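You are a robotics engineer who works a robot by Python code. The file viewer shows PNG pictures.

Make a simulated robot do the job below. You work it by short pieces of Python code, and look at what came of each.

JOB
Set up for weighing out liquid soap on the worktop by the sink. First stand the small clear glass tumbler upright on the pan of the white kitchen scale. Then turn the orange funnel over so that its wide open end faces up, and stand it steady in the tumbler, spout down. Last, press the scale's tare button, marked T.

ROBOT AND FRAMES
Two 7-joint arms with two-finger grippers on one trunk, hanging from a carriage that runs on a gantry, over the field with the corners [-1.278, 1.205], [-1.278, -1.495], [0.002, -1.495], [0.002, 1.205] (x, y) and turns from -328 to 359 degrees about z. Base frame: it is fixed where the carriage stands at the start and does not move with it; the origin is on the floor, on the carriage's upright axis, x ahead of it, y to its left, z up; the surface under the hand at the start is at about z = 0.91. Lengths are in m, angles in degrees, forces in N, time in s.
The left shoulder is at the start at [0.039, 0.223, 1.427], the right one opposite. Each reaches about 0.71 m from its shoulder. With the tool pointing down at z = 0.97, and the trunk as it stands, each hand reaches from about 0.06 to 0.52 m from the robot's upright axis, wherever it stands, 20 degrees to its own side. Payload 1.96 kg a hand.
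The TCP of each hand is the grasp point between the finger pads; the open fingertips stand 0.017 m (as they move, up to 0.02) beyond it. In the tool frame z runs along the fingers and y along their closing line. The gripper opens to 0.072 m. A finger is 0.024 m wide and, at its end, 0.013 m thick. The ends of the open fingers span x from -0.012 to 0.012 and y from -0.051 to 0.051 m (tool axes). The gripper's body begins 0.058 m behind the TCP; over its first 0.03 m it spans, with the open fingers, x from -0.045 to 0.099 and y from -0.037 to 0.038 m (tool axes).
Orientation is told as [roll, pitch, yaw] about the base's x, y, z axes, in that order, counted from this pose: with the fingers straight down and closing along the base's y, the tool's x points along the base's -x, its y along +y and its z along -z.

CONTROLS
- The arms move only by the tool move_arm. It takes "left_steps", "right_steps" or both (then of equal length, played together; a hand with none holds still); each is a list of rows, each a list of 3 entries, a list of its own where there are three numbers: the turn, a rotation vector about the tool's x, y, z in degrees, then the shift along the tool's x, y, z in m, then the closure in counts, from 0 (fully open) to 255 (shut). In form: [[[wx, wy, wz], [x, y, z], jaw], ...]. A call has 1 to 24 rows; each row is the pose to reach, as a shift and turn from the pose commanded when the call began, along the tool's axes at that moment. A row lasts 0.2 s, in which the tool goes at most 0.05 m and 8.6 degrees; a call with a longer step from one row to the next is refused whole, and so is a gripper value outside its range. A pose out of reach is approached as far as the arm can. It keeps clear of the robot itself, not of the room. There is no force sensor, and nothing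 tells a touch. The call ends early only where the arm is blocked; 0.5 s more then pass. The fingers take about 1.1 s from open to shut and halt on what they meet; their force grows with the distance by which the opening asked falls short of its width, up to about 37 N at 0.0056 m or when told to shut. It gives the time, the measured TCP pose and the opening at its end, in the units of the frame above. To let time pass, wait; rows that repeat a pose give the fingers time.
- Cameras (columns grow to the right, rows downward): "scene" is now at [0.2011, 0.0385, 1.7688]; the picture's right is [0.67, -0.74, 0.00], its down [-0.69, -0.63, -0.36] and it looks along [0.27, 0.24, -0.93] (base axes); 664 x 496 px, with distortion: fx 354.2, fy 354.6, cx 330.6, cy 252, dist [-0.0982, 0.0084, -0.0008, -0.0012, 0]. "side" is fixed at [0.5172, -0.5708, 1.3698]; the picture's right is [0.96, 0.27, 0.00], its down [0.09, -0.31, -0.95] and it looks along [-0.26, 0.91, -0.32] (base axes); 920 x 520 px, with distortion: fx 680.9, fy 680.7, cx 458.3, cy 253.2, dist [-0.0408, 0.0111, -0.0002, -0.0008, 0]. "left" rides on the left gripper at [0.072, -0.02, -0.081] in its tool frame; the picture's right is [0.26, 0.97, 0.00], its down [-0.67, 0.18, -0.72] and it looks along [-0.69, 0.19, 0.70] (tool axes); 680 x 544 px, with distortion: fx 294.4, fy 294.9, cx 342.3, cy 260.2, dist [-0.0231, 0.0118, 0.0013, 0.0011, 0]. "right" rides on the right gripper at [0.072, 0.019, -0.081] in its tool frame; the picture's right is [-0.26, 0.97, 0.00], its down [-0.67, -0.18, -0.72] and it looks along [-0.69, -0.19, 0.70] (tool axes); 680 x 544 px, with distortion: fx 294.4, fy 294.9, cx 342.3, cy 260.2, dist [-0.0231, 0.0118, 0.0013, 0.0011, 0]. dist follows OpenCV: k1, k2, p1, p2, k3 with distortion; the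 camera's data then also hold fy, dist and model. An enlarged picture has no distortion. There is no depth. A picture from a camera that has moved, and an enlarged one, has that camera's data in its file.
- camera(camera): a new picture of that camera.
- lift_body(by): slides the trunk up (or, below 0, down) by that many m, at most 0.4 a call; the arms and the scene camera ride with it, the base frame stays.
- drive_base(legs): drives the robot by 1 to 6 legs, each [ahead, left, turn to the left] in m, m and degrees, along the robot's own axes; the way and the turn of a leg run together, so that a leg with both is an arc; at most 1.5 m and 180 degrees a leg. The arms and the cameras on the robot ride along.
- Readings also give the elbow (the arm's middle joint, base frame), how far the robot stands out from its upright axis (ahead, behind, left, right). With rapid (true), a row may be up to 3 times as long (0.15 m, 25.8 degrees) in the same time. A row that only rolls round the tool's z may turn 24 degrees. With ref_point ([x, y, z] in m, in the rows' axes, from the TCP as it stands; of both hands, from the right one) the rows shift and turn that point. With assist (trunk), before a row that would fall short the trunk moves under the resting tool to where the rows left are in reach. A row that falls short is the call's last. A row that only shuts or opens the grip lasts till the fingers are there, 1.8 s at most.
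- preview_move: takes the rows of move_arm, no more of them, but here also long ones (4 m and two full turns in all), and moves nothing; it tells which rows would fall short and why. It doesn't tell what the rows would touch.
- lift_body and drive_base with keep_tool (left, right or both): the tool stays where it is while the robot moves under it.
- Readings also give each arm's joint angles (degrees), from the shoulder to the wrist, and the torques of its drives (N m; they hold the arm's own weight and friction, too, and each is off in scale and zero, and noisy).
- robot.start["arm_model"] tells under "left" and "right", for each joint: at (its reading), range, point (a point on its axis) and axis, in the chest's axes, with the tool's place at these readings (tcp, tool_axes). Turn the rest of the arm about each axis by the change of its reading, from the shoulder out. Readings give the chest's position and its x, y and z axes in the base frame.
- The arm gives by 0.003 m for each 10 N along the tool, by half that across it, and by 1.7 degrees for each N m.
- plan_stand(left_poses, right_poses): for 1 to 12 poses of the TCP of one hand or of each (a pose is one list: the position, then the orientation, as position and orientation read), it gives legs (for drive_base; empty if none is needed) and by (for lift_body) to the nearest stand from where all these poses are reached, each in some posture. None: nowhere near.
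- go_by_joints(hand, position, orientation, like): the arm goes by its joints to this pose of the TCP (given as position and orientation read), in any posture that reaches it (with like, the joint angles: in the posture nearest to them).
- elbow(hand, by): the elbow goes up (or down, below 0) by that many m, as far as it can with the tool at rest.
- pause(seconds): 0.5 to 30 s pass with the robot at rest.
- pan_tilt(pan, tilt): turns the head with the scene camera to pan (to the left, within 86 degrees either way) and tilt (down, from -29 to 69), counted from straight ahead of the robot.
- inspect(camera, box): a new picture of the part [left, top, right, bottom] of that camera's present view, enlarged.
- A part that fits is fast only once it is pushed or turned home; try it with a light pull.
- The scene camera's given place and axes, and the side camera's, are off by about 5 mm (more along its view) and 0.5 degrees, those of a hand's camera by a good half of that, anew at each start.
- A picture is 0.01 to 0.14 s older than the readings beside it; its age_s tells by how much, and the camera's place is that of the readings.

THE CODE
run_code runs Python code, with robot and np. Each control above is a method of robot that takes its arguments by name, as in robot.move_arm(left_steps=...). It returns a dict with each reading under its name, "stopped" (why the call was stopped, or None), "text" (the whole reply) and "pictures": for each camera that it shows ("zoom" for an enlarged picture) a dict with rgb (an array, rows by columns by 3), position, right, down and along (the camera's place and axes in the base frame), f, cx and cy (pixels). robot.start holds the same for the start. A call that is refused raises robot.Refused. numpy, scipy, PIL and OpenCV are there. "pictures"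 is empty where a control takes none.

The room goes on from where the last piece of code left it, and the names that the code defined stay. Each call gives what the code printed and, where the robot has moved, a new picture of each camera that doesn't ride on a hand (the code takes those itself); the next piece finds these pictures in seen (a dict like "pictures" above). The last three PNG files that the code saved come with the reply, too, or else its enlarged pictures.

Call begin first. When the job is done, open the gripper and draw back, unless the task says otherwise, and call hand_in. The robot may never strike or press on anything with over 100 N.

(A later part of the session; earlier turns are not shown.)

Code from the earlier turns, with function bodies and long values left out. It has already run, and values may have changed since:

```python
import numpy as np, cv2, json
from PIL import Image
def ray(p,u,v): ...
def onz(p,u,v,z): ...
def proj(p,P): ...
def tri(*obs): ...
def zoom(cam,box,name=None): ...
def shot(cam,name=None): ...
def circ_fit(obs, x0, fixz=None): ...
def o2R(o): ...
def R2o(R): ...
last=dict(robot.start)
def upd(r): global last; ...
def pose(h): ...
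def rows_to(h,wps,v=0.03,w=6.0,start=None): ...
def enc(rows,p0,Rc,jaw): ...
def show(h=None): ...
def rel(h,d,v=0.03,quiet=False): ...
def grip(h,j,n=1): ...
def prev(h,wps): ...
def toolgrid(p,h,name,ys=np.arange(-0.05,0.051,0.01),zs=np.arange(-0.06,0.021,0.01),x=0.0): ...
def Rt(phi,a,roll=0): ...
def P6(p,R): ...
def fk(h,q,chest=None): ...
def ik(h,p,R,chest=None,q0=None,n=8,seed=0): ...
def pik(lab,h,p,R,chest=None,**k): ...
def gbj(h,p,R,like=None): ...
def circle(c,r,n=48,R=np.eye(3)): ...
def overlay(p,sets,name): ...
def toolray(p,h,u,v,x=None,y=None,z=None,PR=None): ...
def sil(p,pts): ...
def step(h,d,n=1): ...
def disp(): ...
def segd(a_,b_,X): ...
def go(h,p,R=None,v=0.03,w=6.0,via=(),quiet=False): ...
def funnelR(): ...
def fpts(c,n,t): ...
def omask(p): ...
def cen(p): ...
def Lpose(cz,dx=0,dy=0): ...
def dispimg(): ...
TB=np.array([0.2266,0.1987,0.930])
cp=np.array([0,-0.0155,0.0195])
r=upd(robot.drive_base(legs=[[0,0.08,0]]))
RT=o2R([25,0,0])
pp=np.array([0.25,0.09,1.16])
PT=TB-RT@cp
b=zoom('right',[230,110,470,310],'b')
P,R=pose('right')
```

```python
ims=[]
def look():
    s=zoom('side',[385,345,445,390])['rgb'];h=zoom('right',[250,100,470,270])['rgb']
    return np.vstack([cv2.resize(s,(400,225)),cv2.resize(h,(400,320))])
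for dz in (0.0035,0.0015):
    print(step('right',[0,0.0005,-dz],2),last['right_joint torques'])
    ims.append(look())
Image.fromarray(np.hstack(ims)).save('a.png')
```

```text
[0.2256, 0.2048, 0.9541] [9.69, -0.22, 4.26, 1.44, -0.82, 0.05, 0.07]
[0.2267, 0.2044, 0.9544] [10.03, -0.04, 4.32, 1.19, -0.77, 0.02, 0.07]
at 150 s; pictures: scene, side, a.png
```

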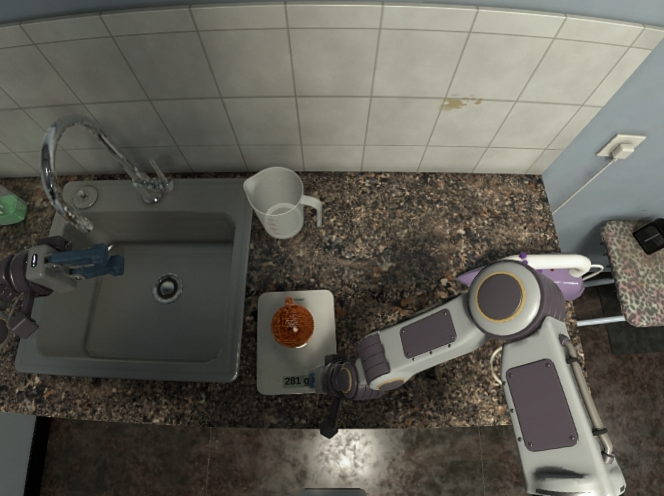

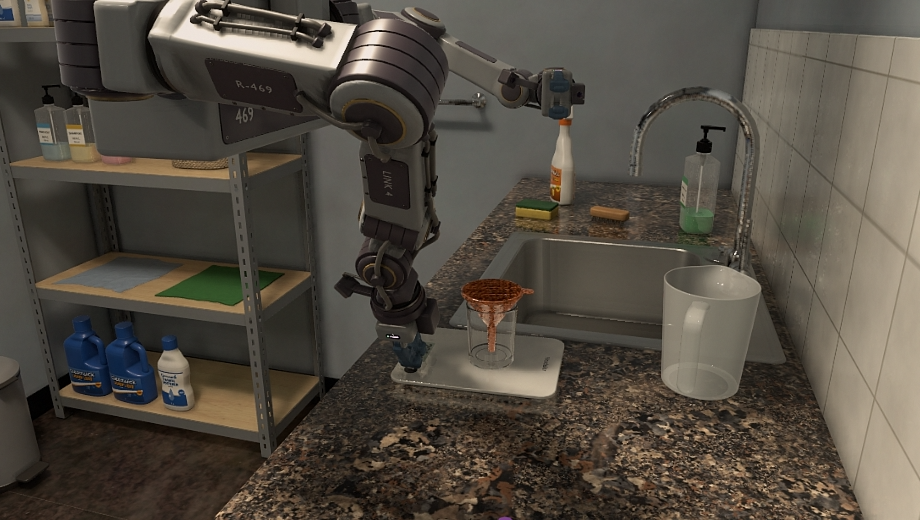

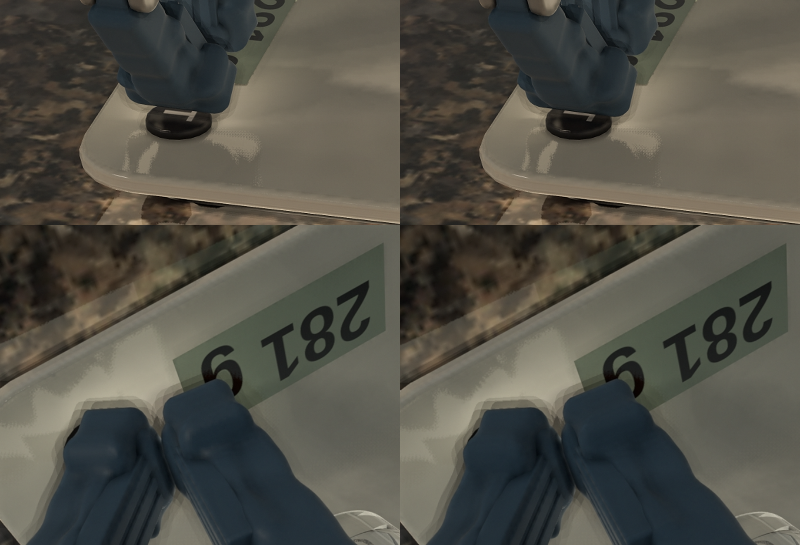

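```python
ims=[]
print(step('right',[0,0,-0.0016],2),last['right_joint torques'])
ims.append(look())
upd(robot.pause(seconds=0.5))
ims.append(look())
Image.fromarray(np.hstack(ims)).save('a.png')
```

```text
[0.2259, 0.2052, 0.952] [9.61, -0.08, 4.6, 1.13, -0.86, -0.05, 0.06]
at 151 s; pictures: scene, side, a.png
```

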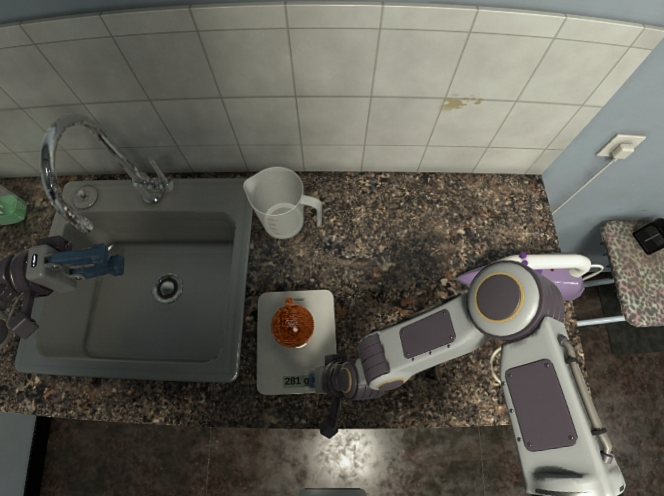

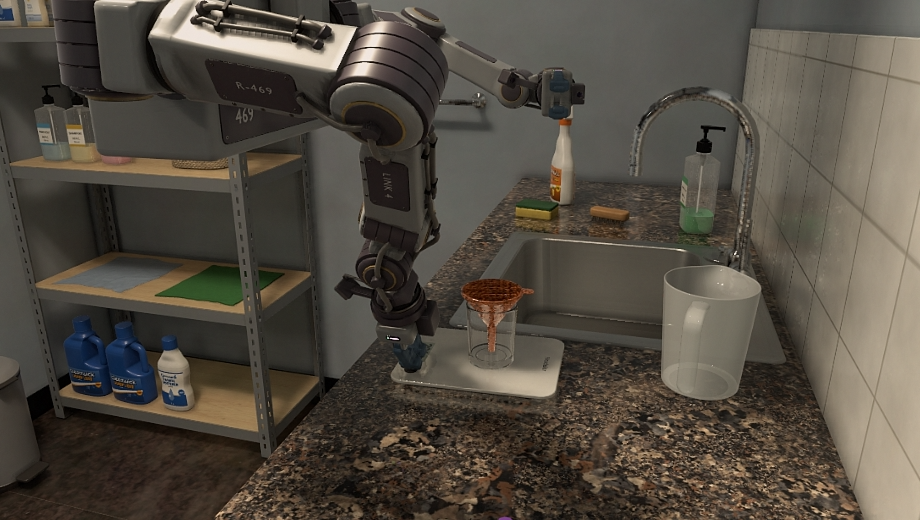

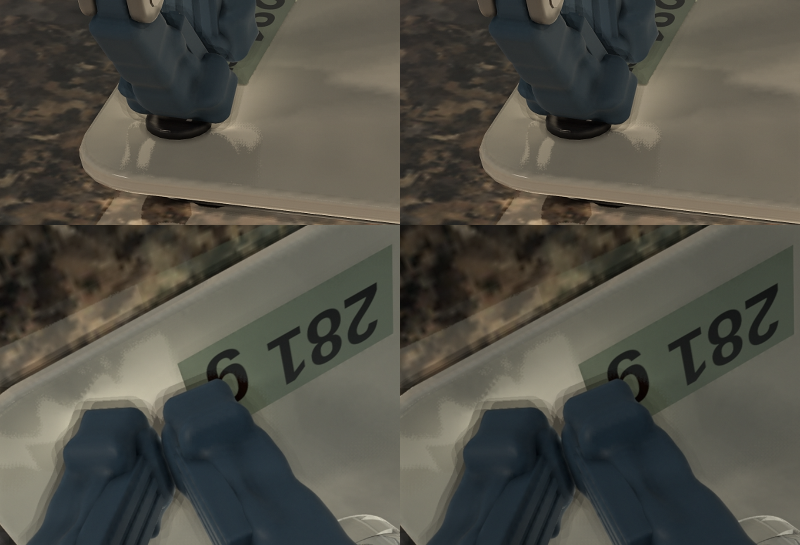

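```python
ims=[]
print(step('right',[0,0,-0.0012],2),last['right_joint torques'])
ims.append(look())
upd(robot.pause(seconds=0.5))
ims.append(look())
Image.fromarray(np.hstack(ims)).save('a.png')
a=zoom('side',[385,345,445,390],'b')
```

```text
[0.2257, 0.2048, 0.9517] [9.78, -0.35, 4.37, 1.1, -0.81, -0.01, 0.09]
at 152 s; pictures: scene, side, a.png, b.png
```

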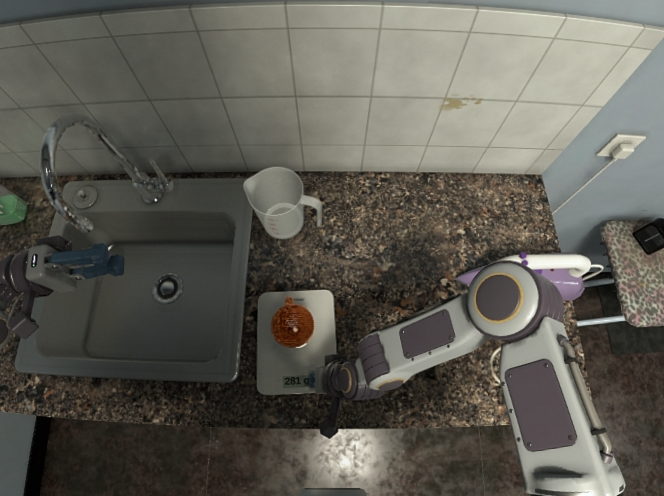

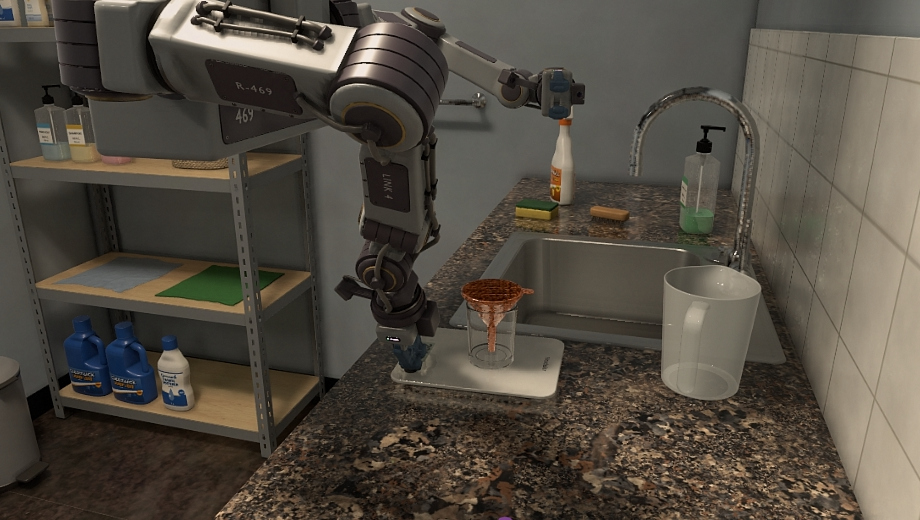

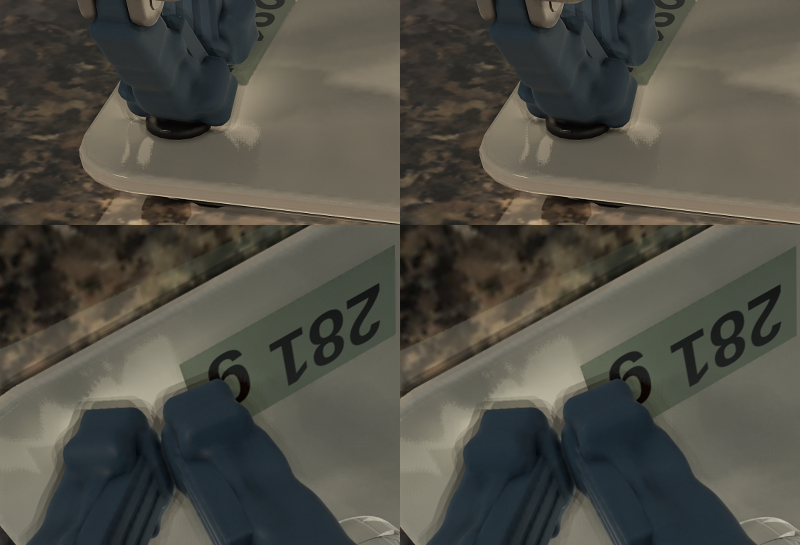

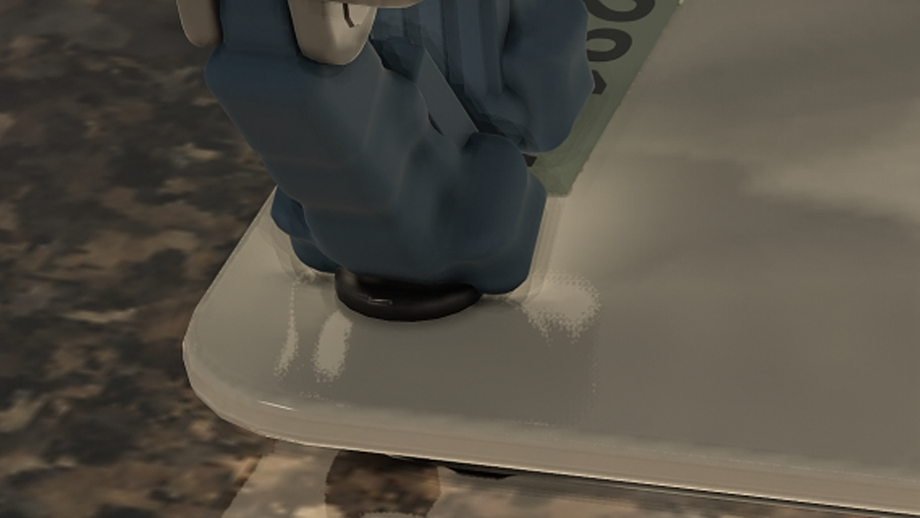

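```python
ims=[]
print(step('right',[0,0,-0.0013],2),last['right_joint torques'])
ims.append(look())
upd(robot.pause(seconds=0.5))
ims.append(look())
Image.fromarray(np.hstack(ims)).save('a.png')
a=zoom('side',[385,345,445,390],'b')
```

```text
[0.2263, 0.2057, 0.9502] [9.9, -0.06, 4.59, 1.11, -0.79, -0.01, 0.04]
at 153 s; pictures: scene, side, a.png, b.png
```

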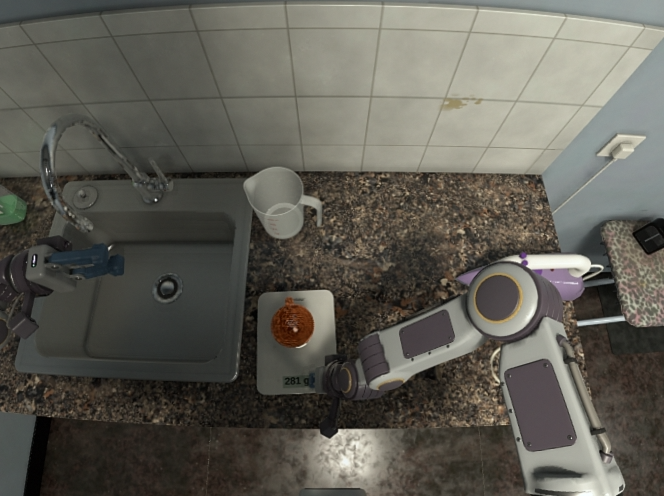

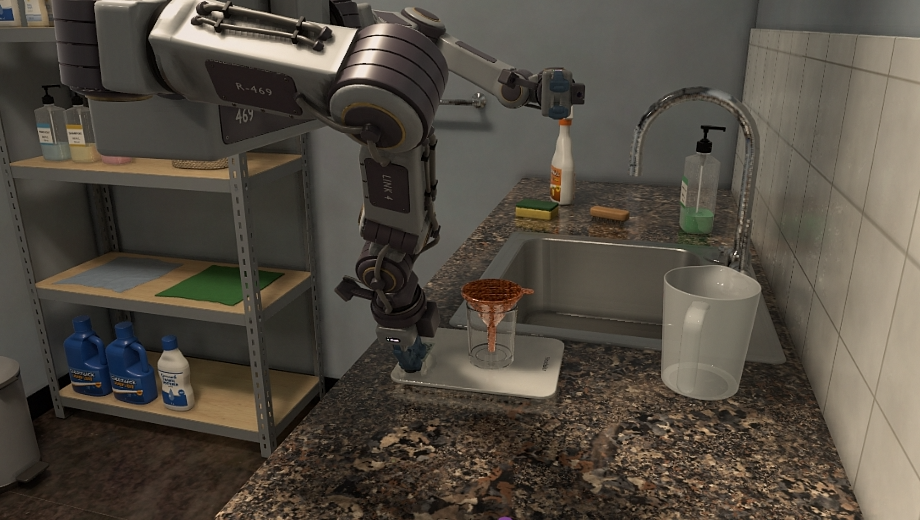

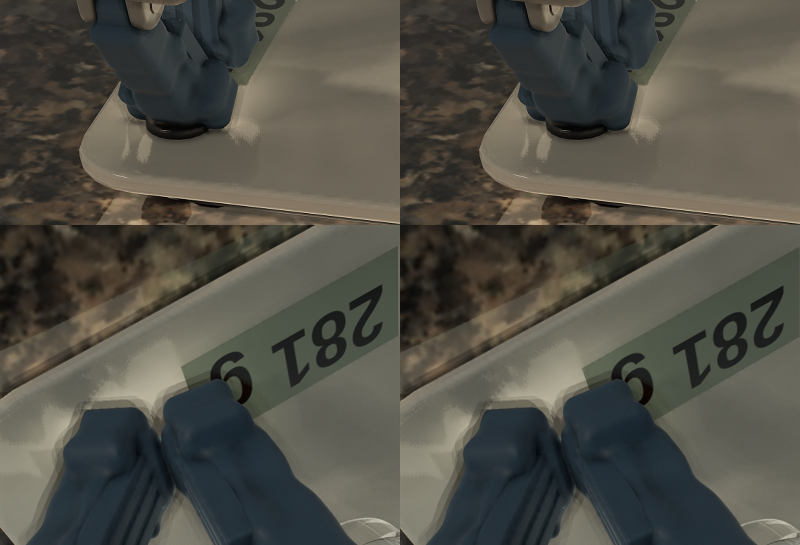

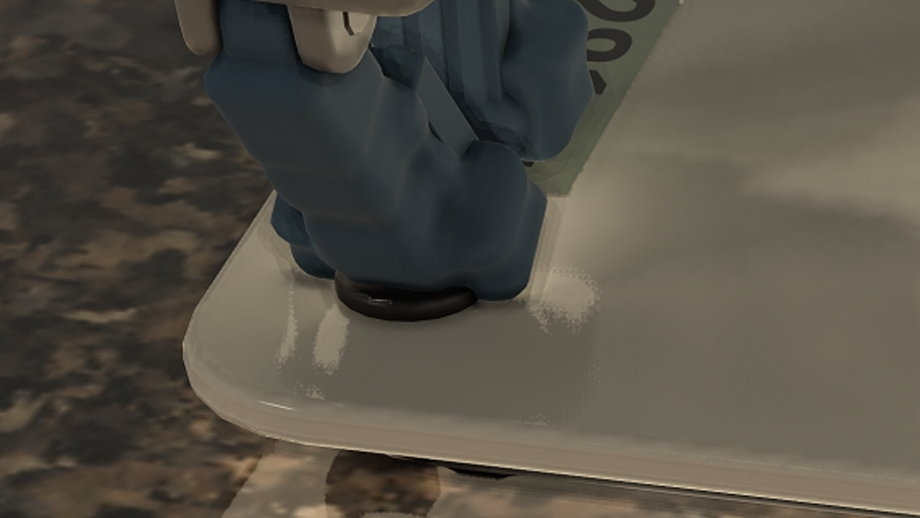

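```python
ims=[]
print(step('right',[0,-0.0005,-0.0012],2),last['right_joint torques'])
ims.append(look())
upd(robot.pause(seconds=0.5))
ims.append(look())
Image.fromarray(np.hstack(ims)).save('a.png')
a=zoom('side',[385,345,445,390],'b')
```

```text
[0.2273, 0.2047, 0.9483] [9.52, -0.13, 3.8, 0.94, -0.63, 0.01, 0.06]
at 155 s; pictures: scene, side, a.png, b.png
```

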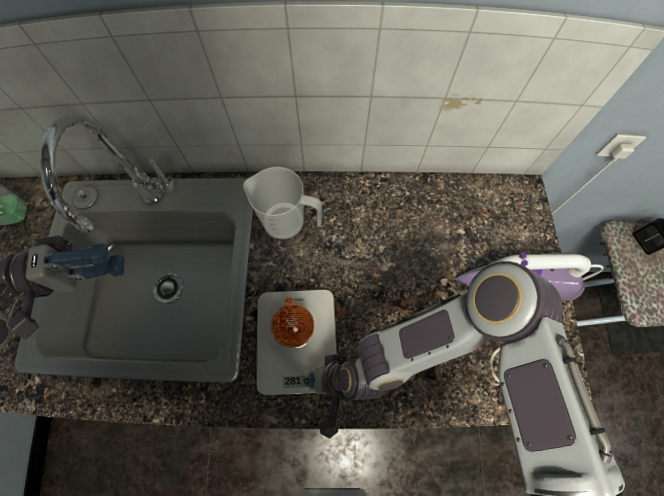

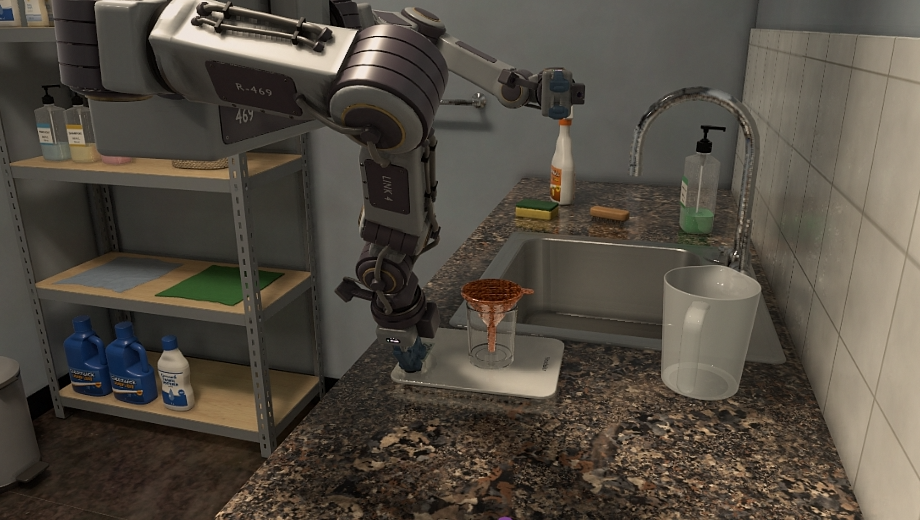

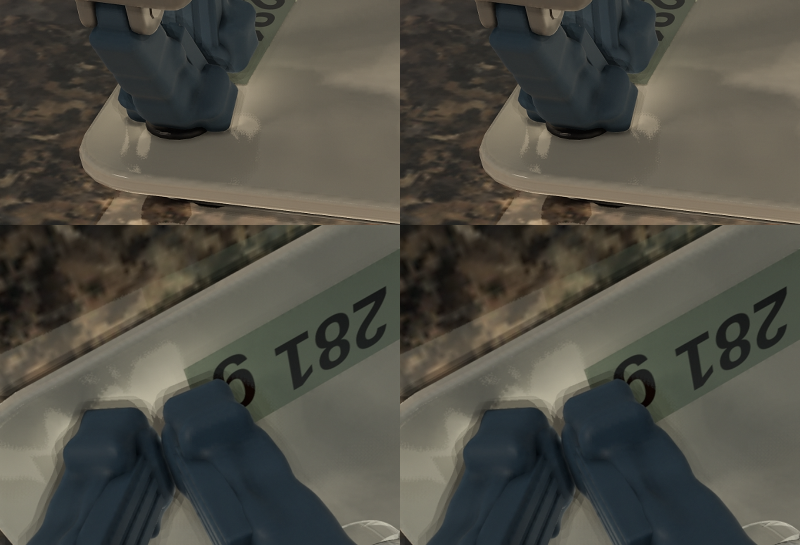

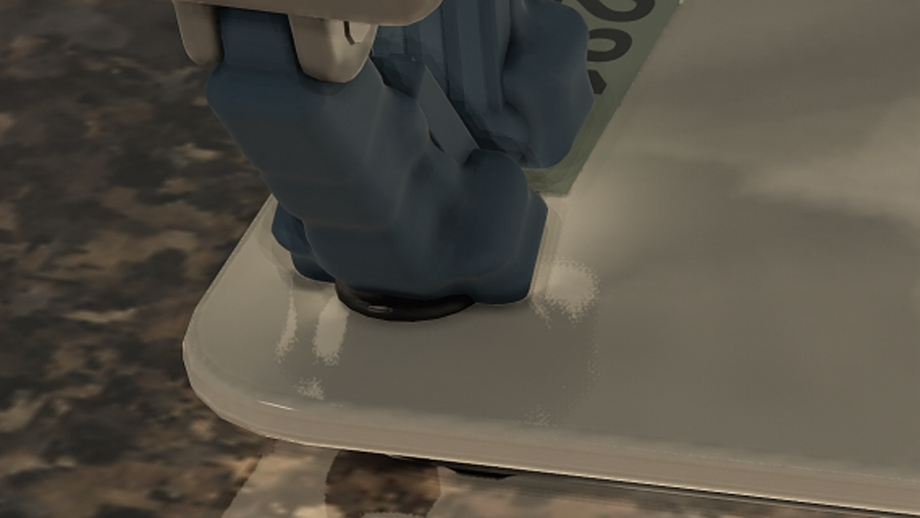

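```python
ims=[]
print(step('right',[0,0,-0.001],2),last['right_joint torques'])
ims.append(look())
upd(robot.pause(seconds=0.5))
ims.append(look())
Image.fromarray(np.hstack(ims)).save('a.png')
a=zoom('side',[385,345,445,390],'b')
```

```text
[0.2273, 0.2047, 0.9481] [9.59, 0.09, 3.84, 1.15, -0.67, 0.0, 0.06]
at 156 s; pictures: scene, side, a.png, b.png
```

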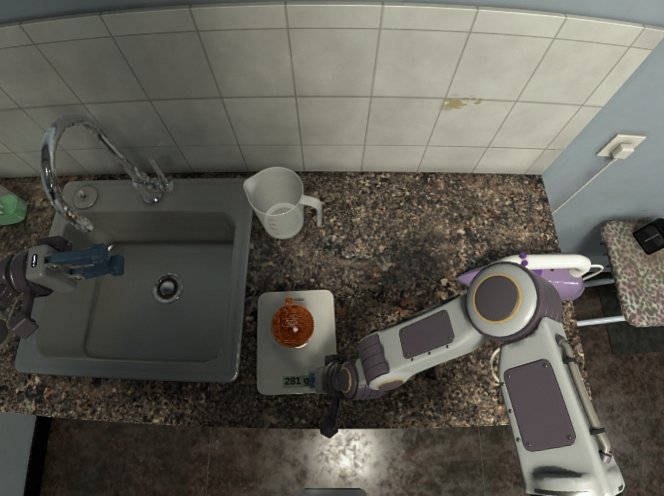

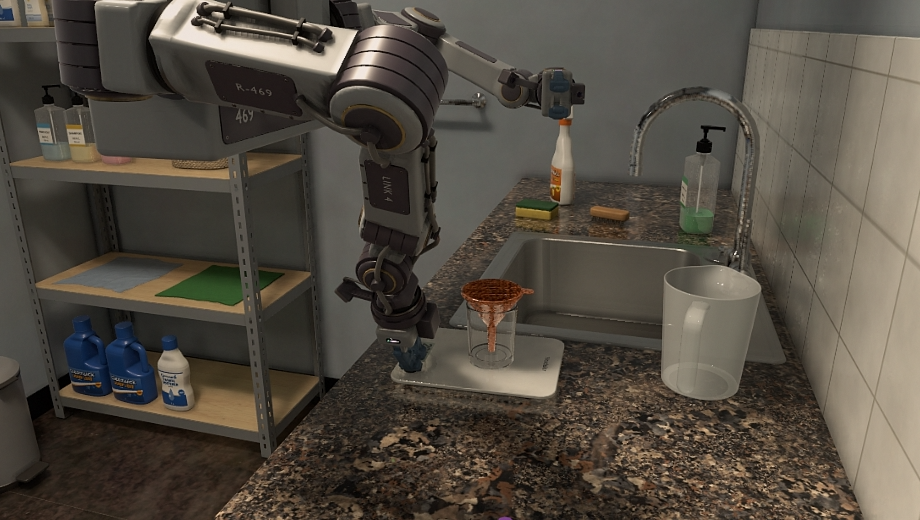

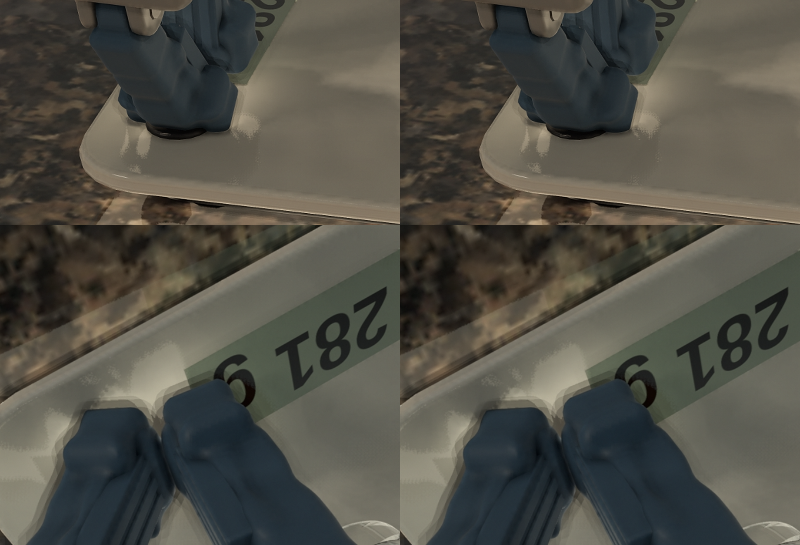

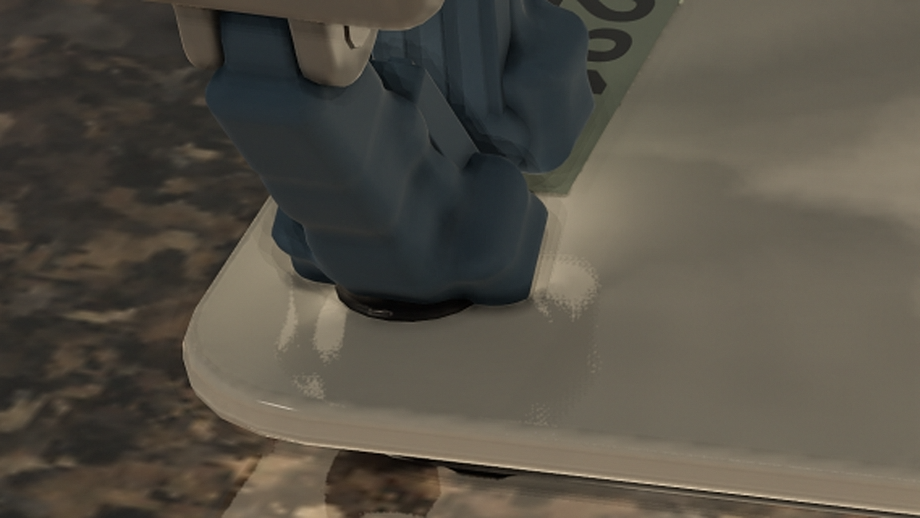

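```python
ims=[]
print(step('right',[0,0,-0.001],2),last['right_joint torques'])
ims.append(look())
upd(robot.pause(seconds=0.5))
ims.append(look())
Image.fromarray(np.hstack(ims)).save('a.png')
a=zoom('side',[385,345,445,390],'b')
```

```text
[0.2263, 0.2045, 0.9472] [9.38, -0.02, 3.84, 1.06, -0.52, 0.04, 0.1]
at 157 s; pictures: scene, side, a.png, b.png
```

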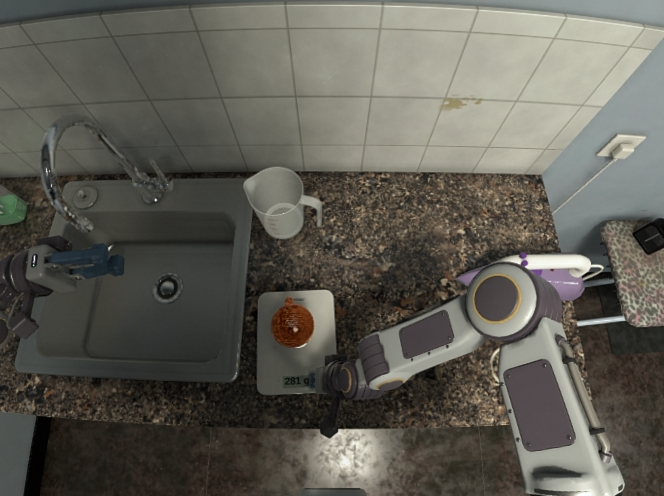

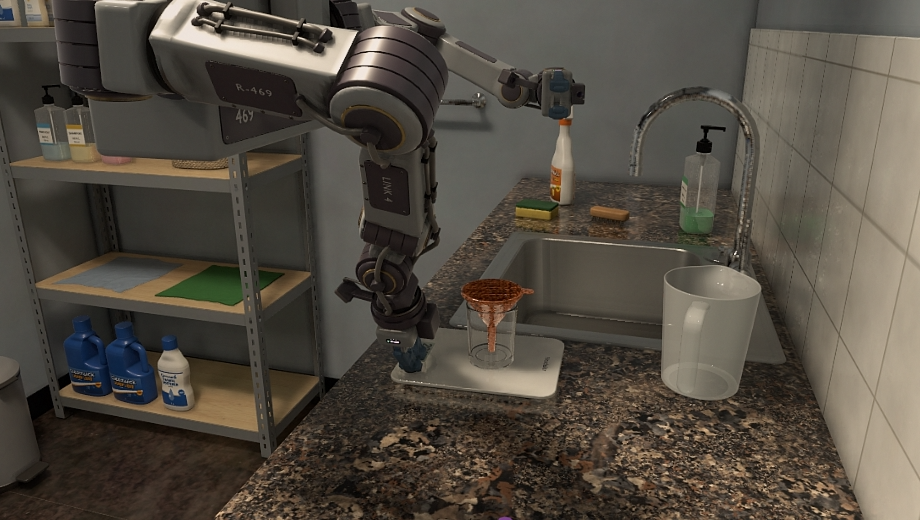

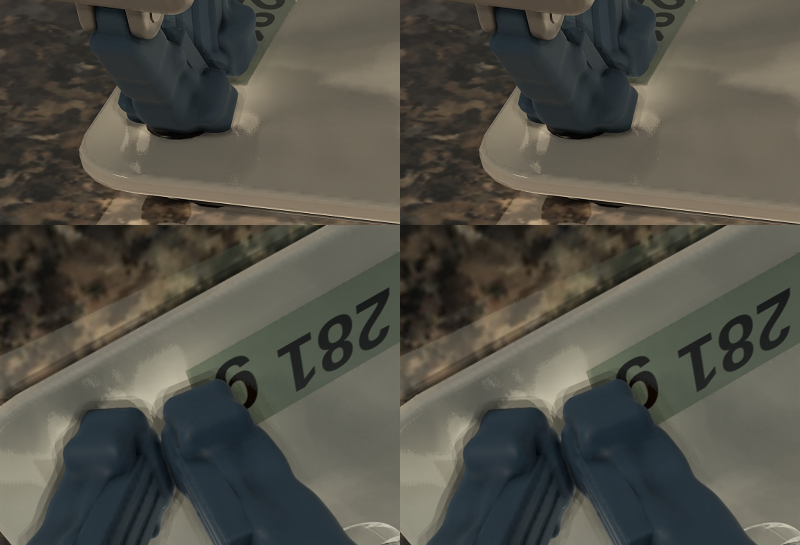

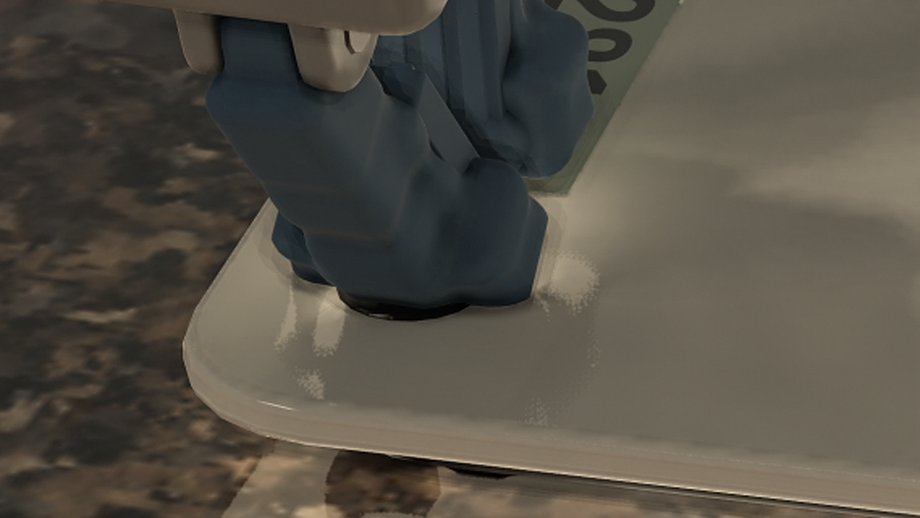

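```python
print(step('right',[0,0,0.015],3),last['right_joint torques'])
ims=[look()]
upd(robot.pause(seconds=1.5))
ims.append(look())
Image.fromarray(np.hstack(ims)).save('a.png')
```

```text
[0.2267, 0.2046, 0.9614] [11.13, 0.95, 4.87, 1.68, -0.64, -0.08, 0.14]
at 159 s; pictures: scene, side, a.png
```

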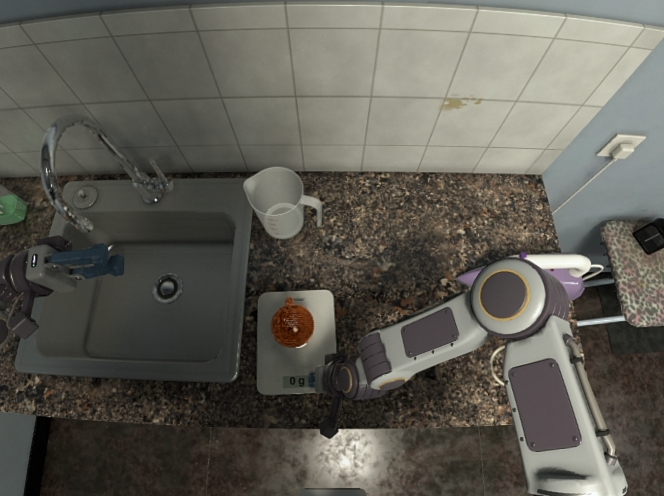

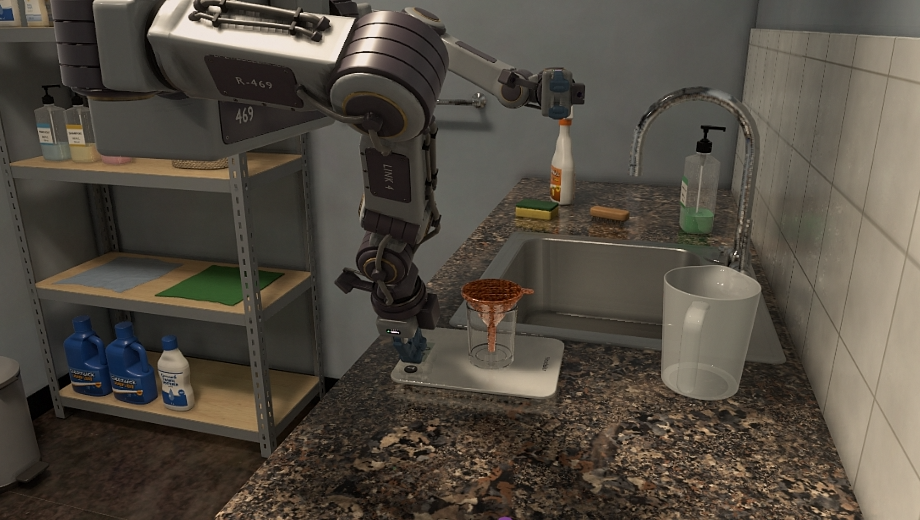

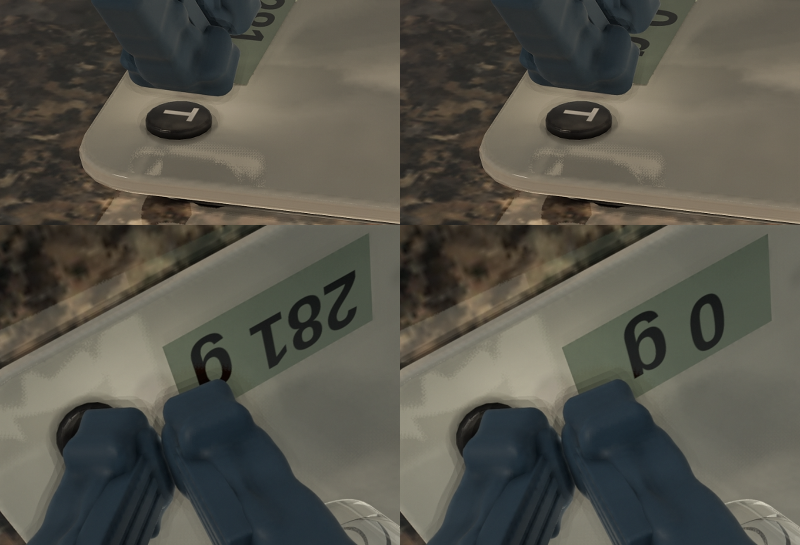

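```python
go('right',[0.25,0.02,1.13],RT,v=0.022,via=[([0.227,0.18,1.02],RT)])
grip('right',0);grip('left',0)
upd(robot.pause(seconds=4))
a=zoom('side',[380,260,590,410],'a')
b=zoom('scene',[230,275,370,405],'b')
show()
```

```text
right [0.2506, 0.0192, 1.1308] [25.1, 0.1, 0.0] open 0.0 q [138.0, 50.3, 25.6, 142.7, 29.2, -6.3, -12.7] elb [0.1739, -0.2331, 1.4706]
right opening 0.0718 None
left opening 0.0718 None
left [0.3703, 0.5005, 1.2601] [-89.7, 0.0, 10.4] open 0.0718 q [101.7, 85.1, 51.6, 89.8, -29.7, -75.0, 3.0] elb [0.0851, 0.6609, 1.3465]
right [0.2507, 0.0189, 1.1308] [25.1, 0.1, -0.1] open 0.0718 q [138.0, 50.3, 25.6, 142.7, 29.2, -6.3, -12.7] elb [0.1739, -0.2331, 1.4706]
at 169 s; pictures: scene, side, a.png, b.png
```

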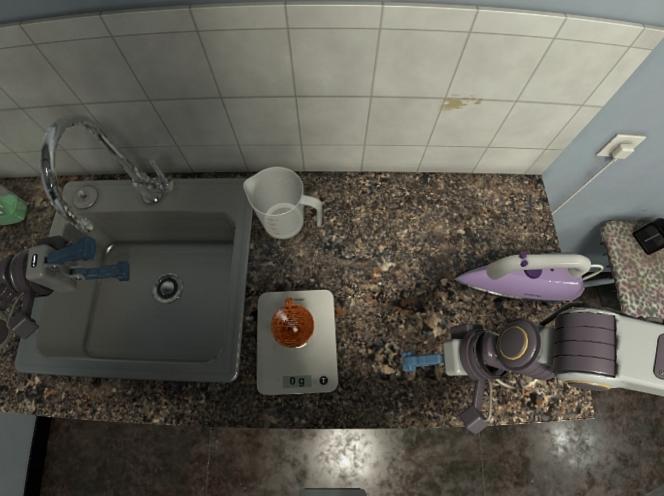

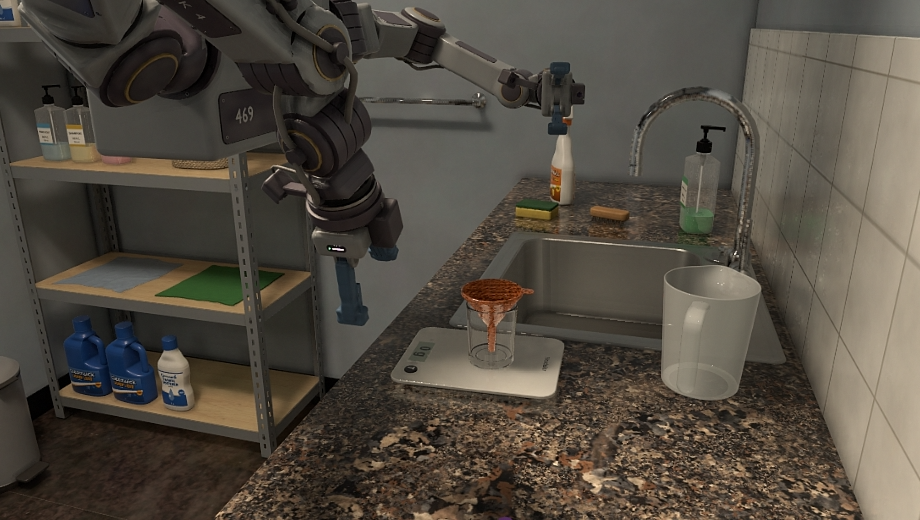

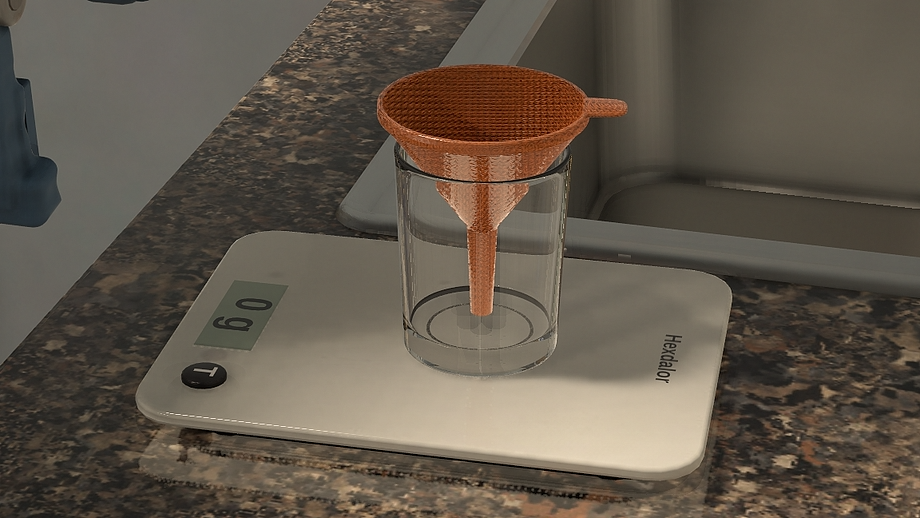

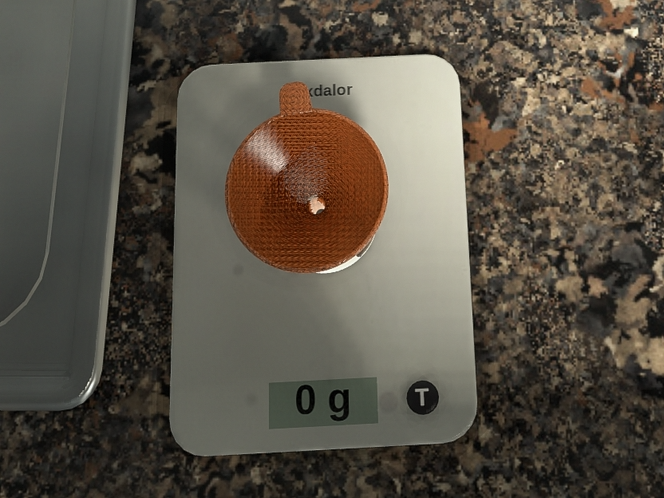

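Request:
hand_in()

```text
Handed in.
```

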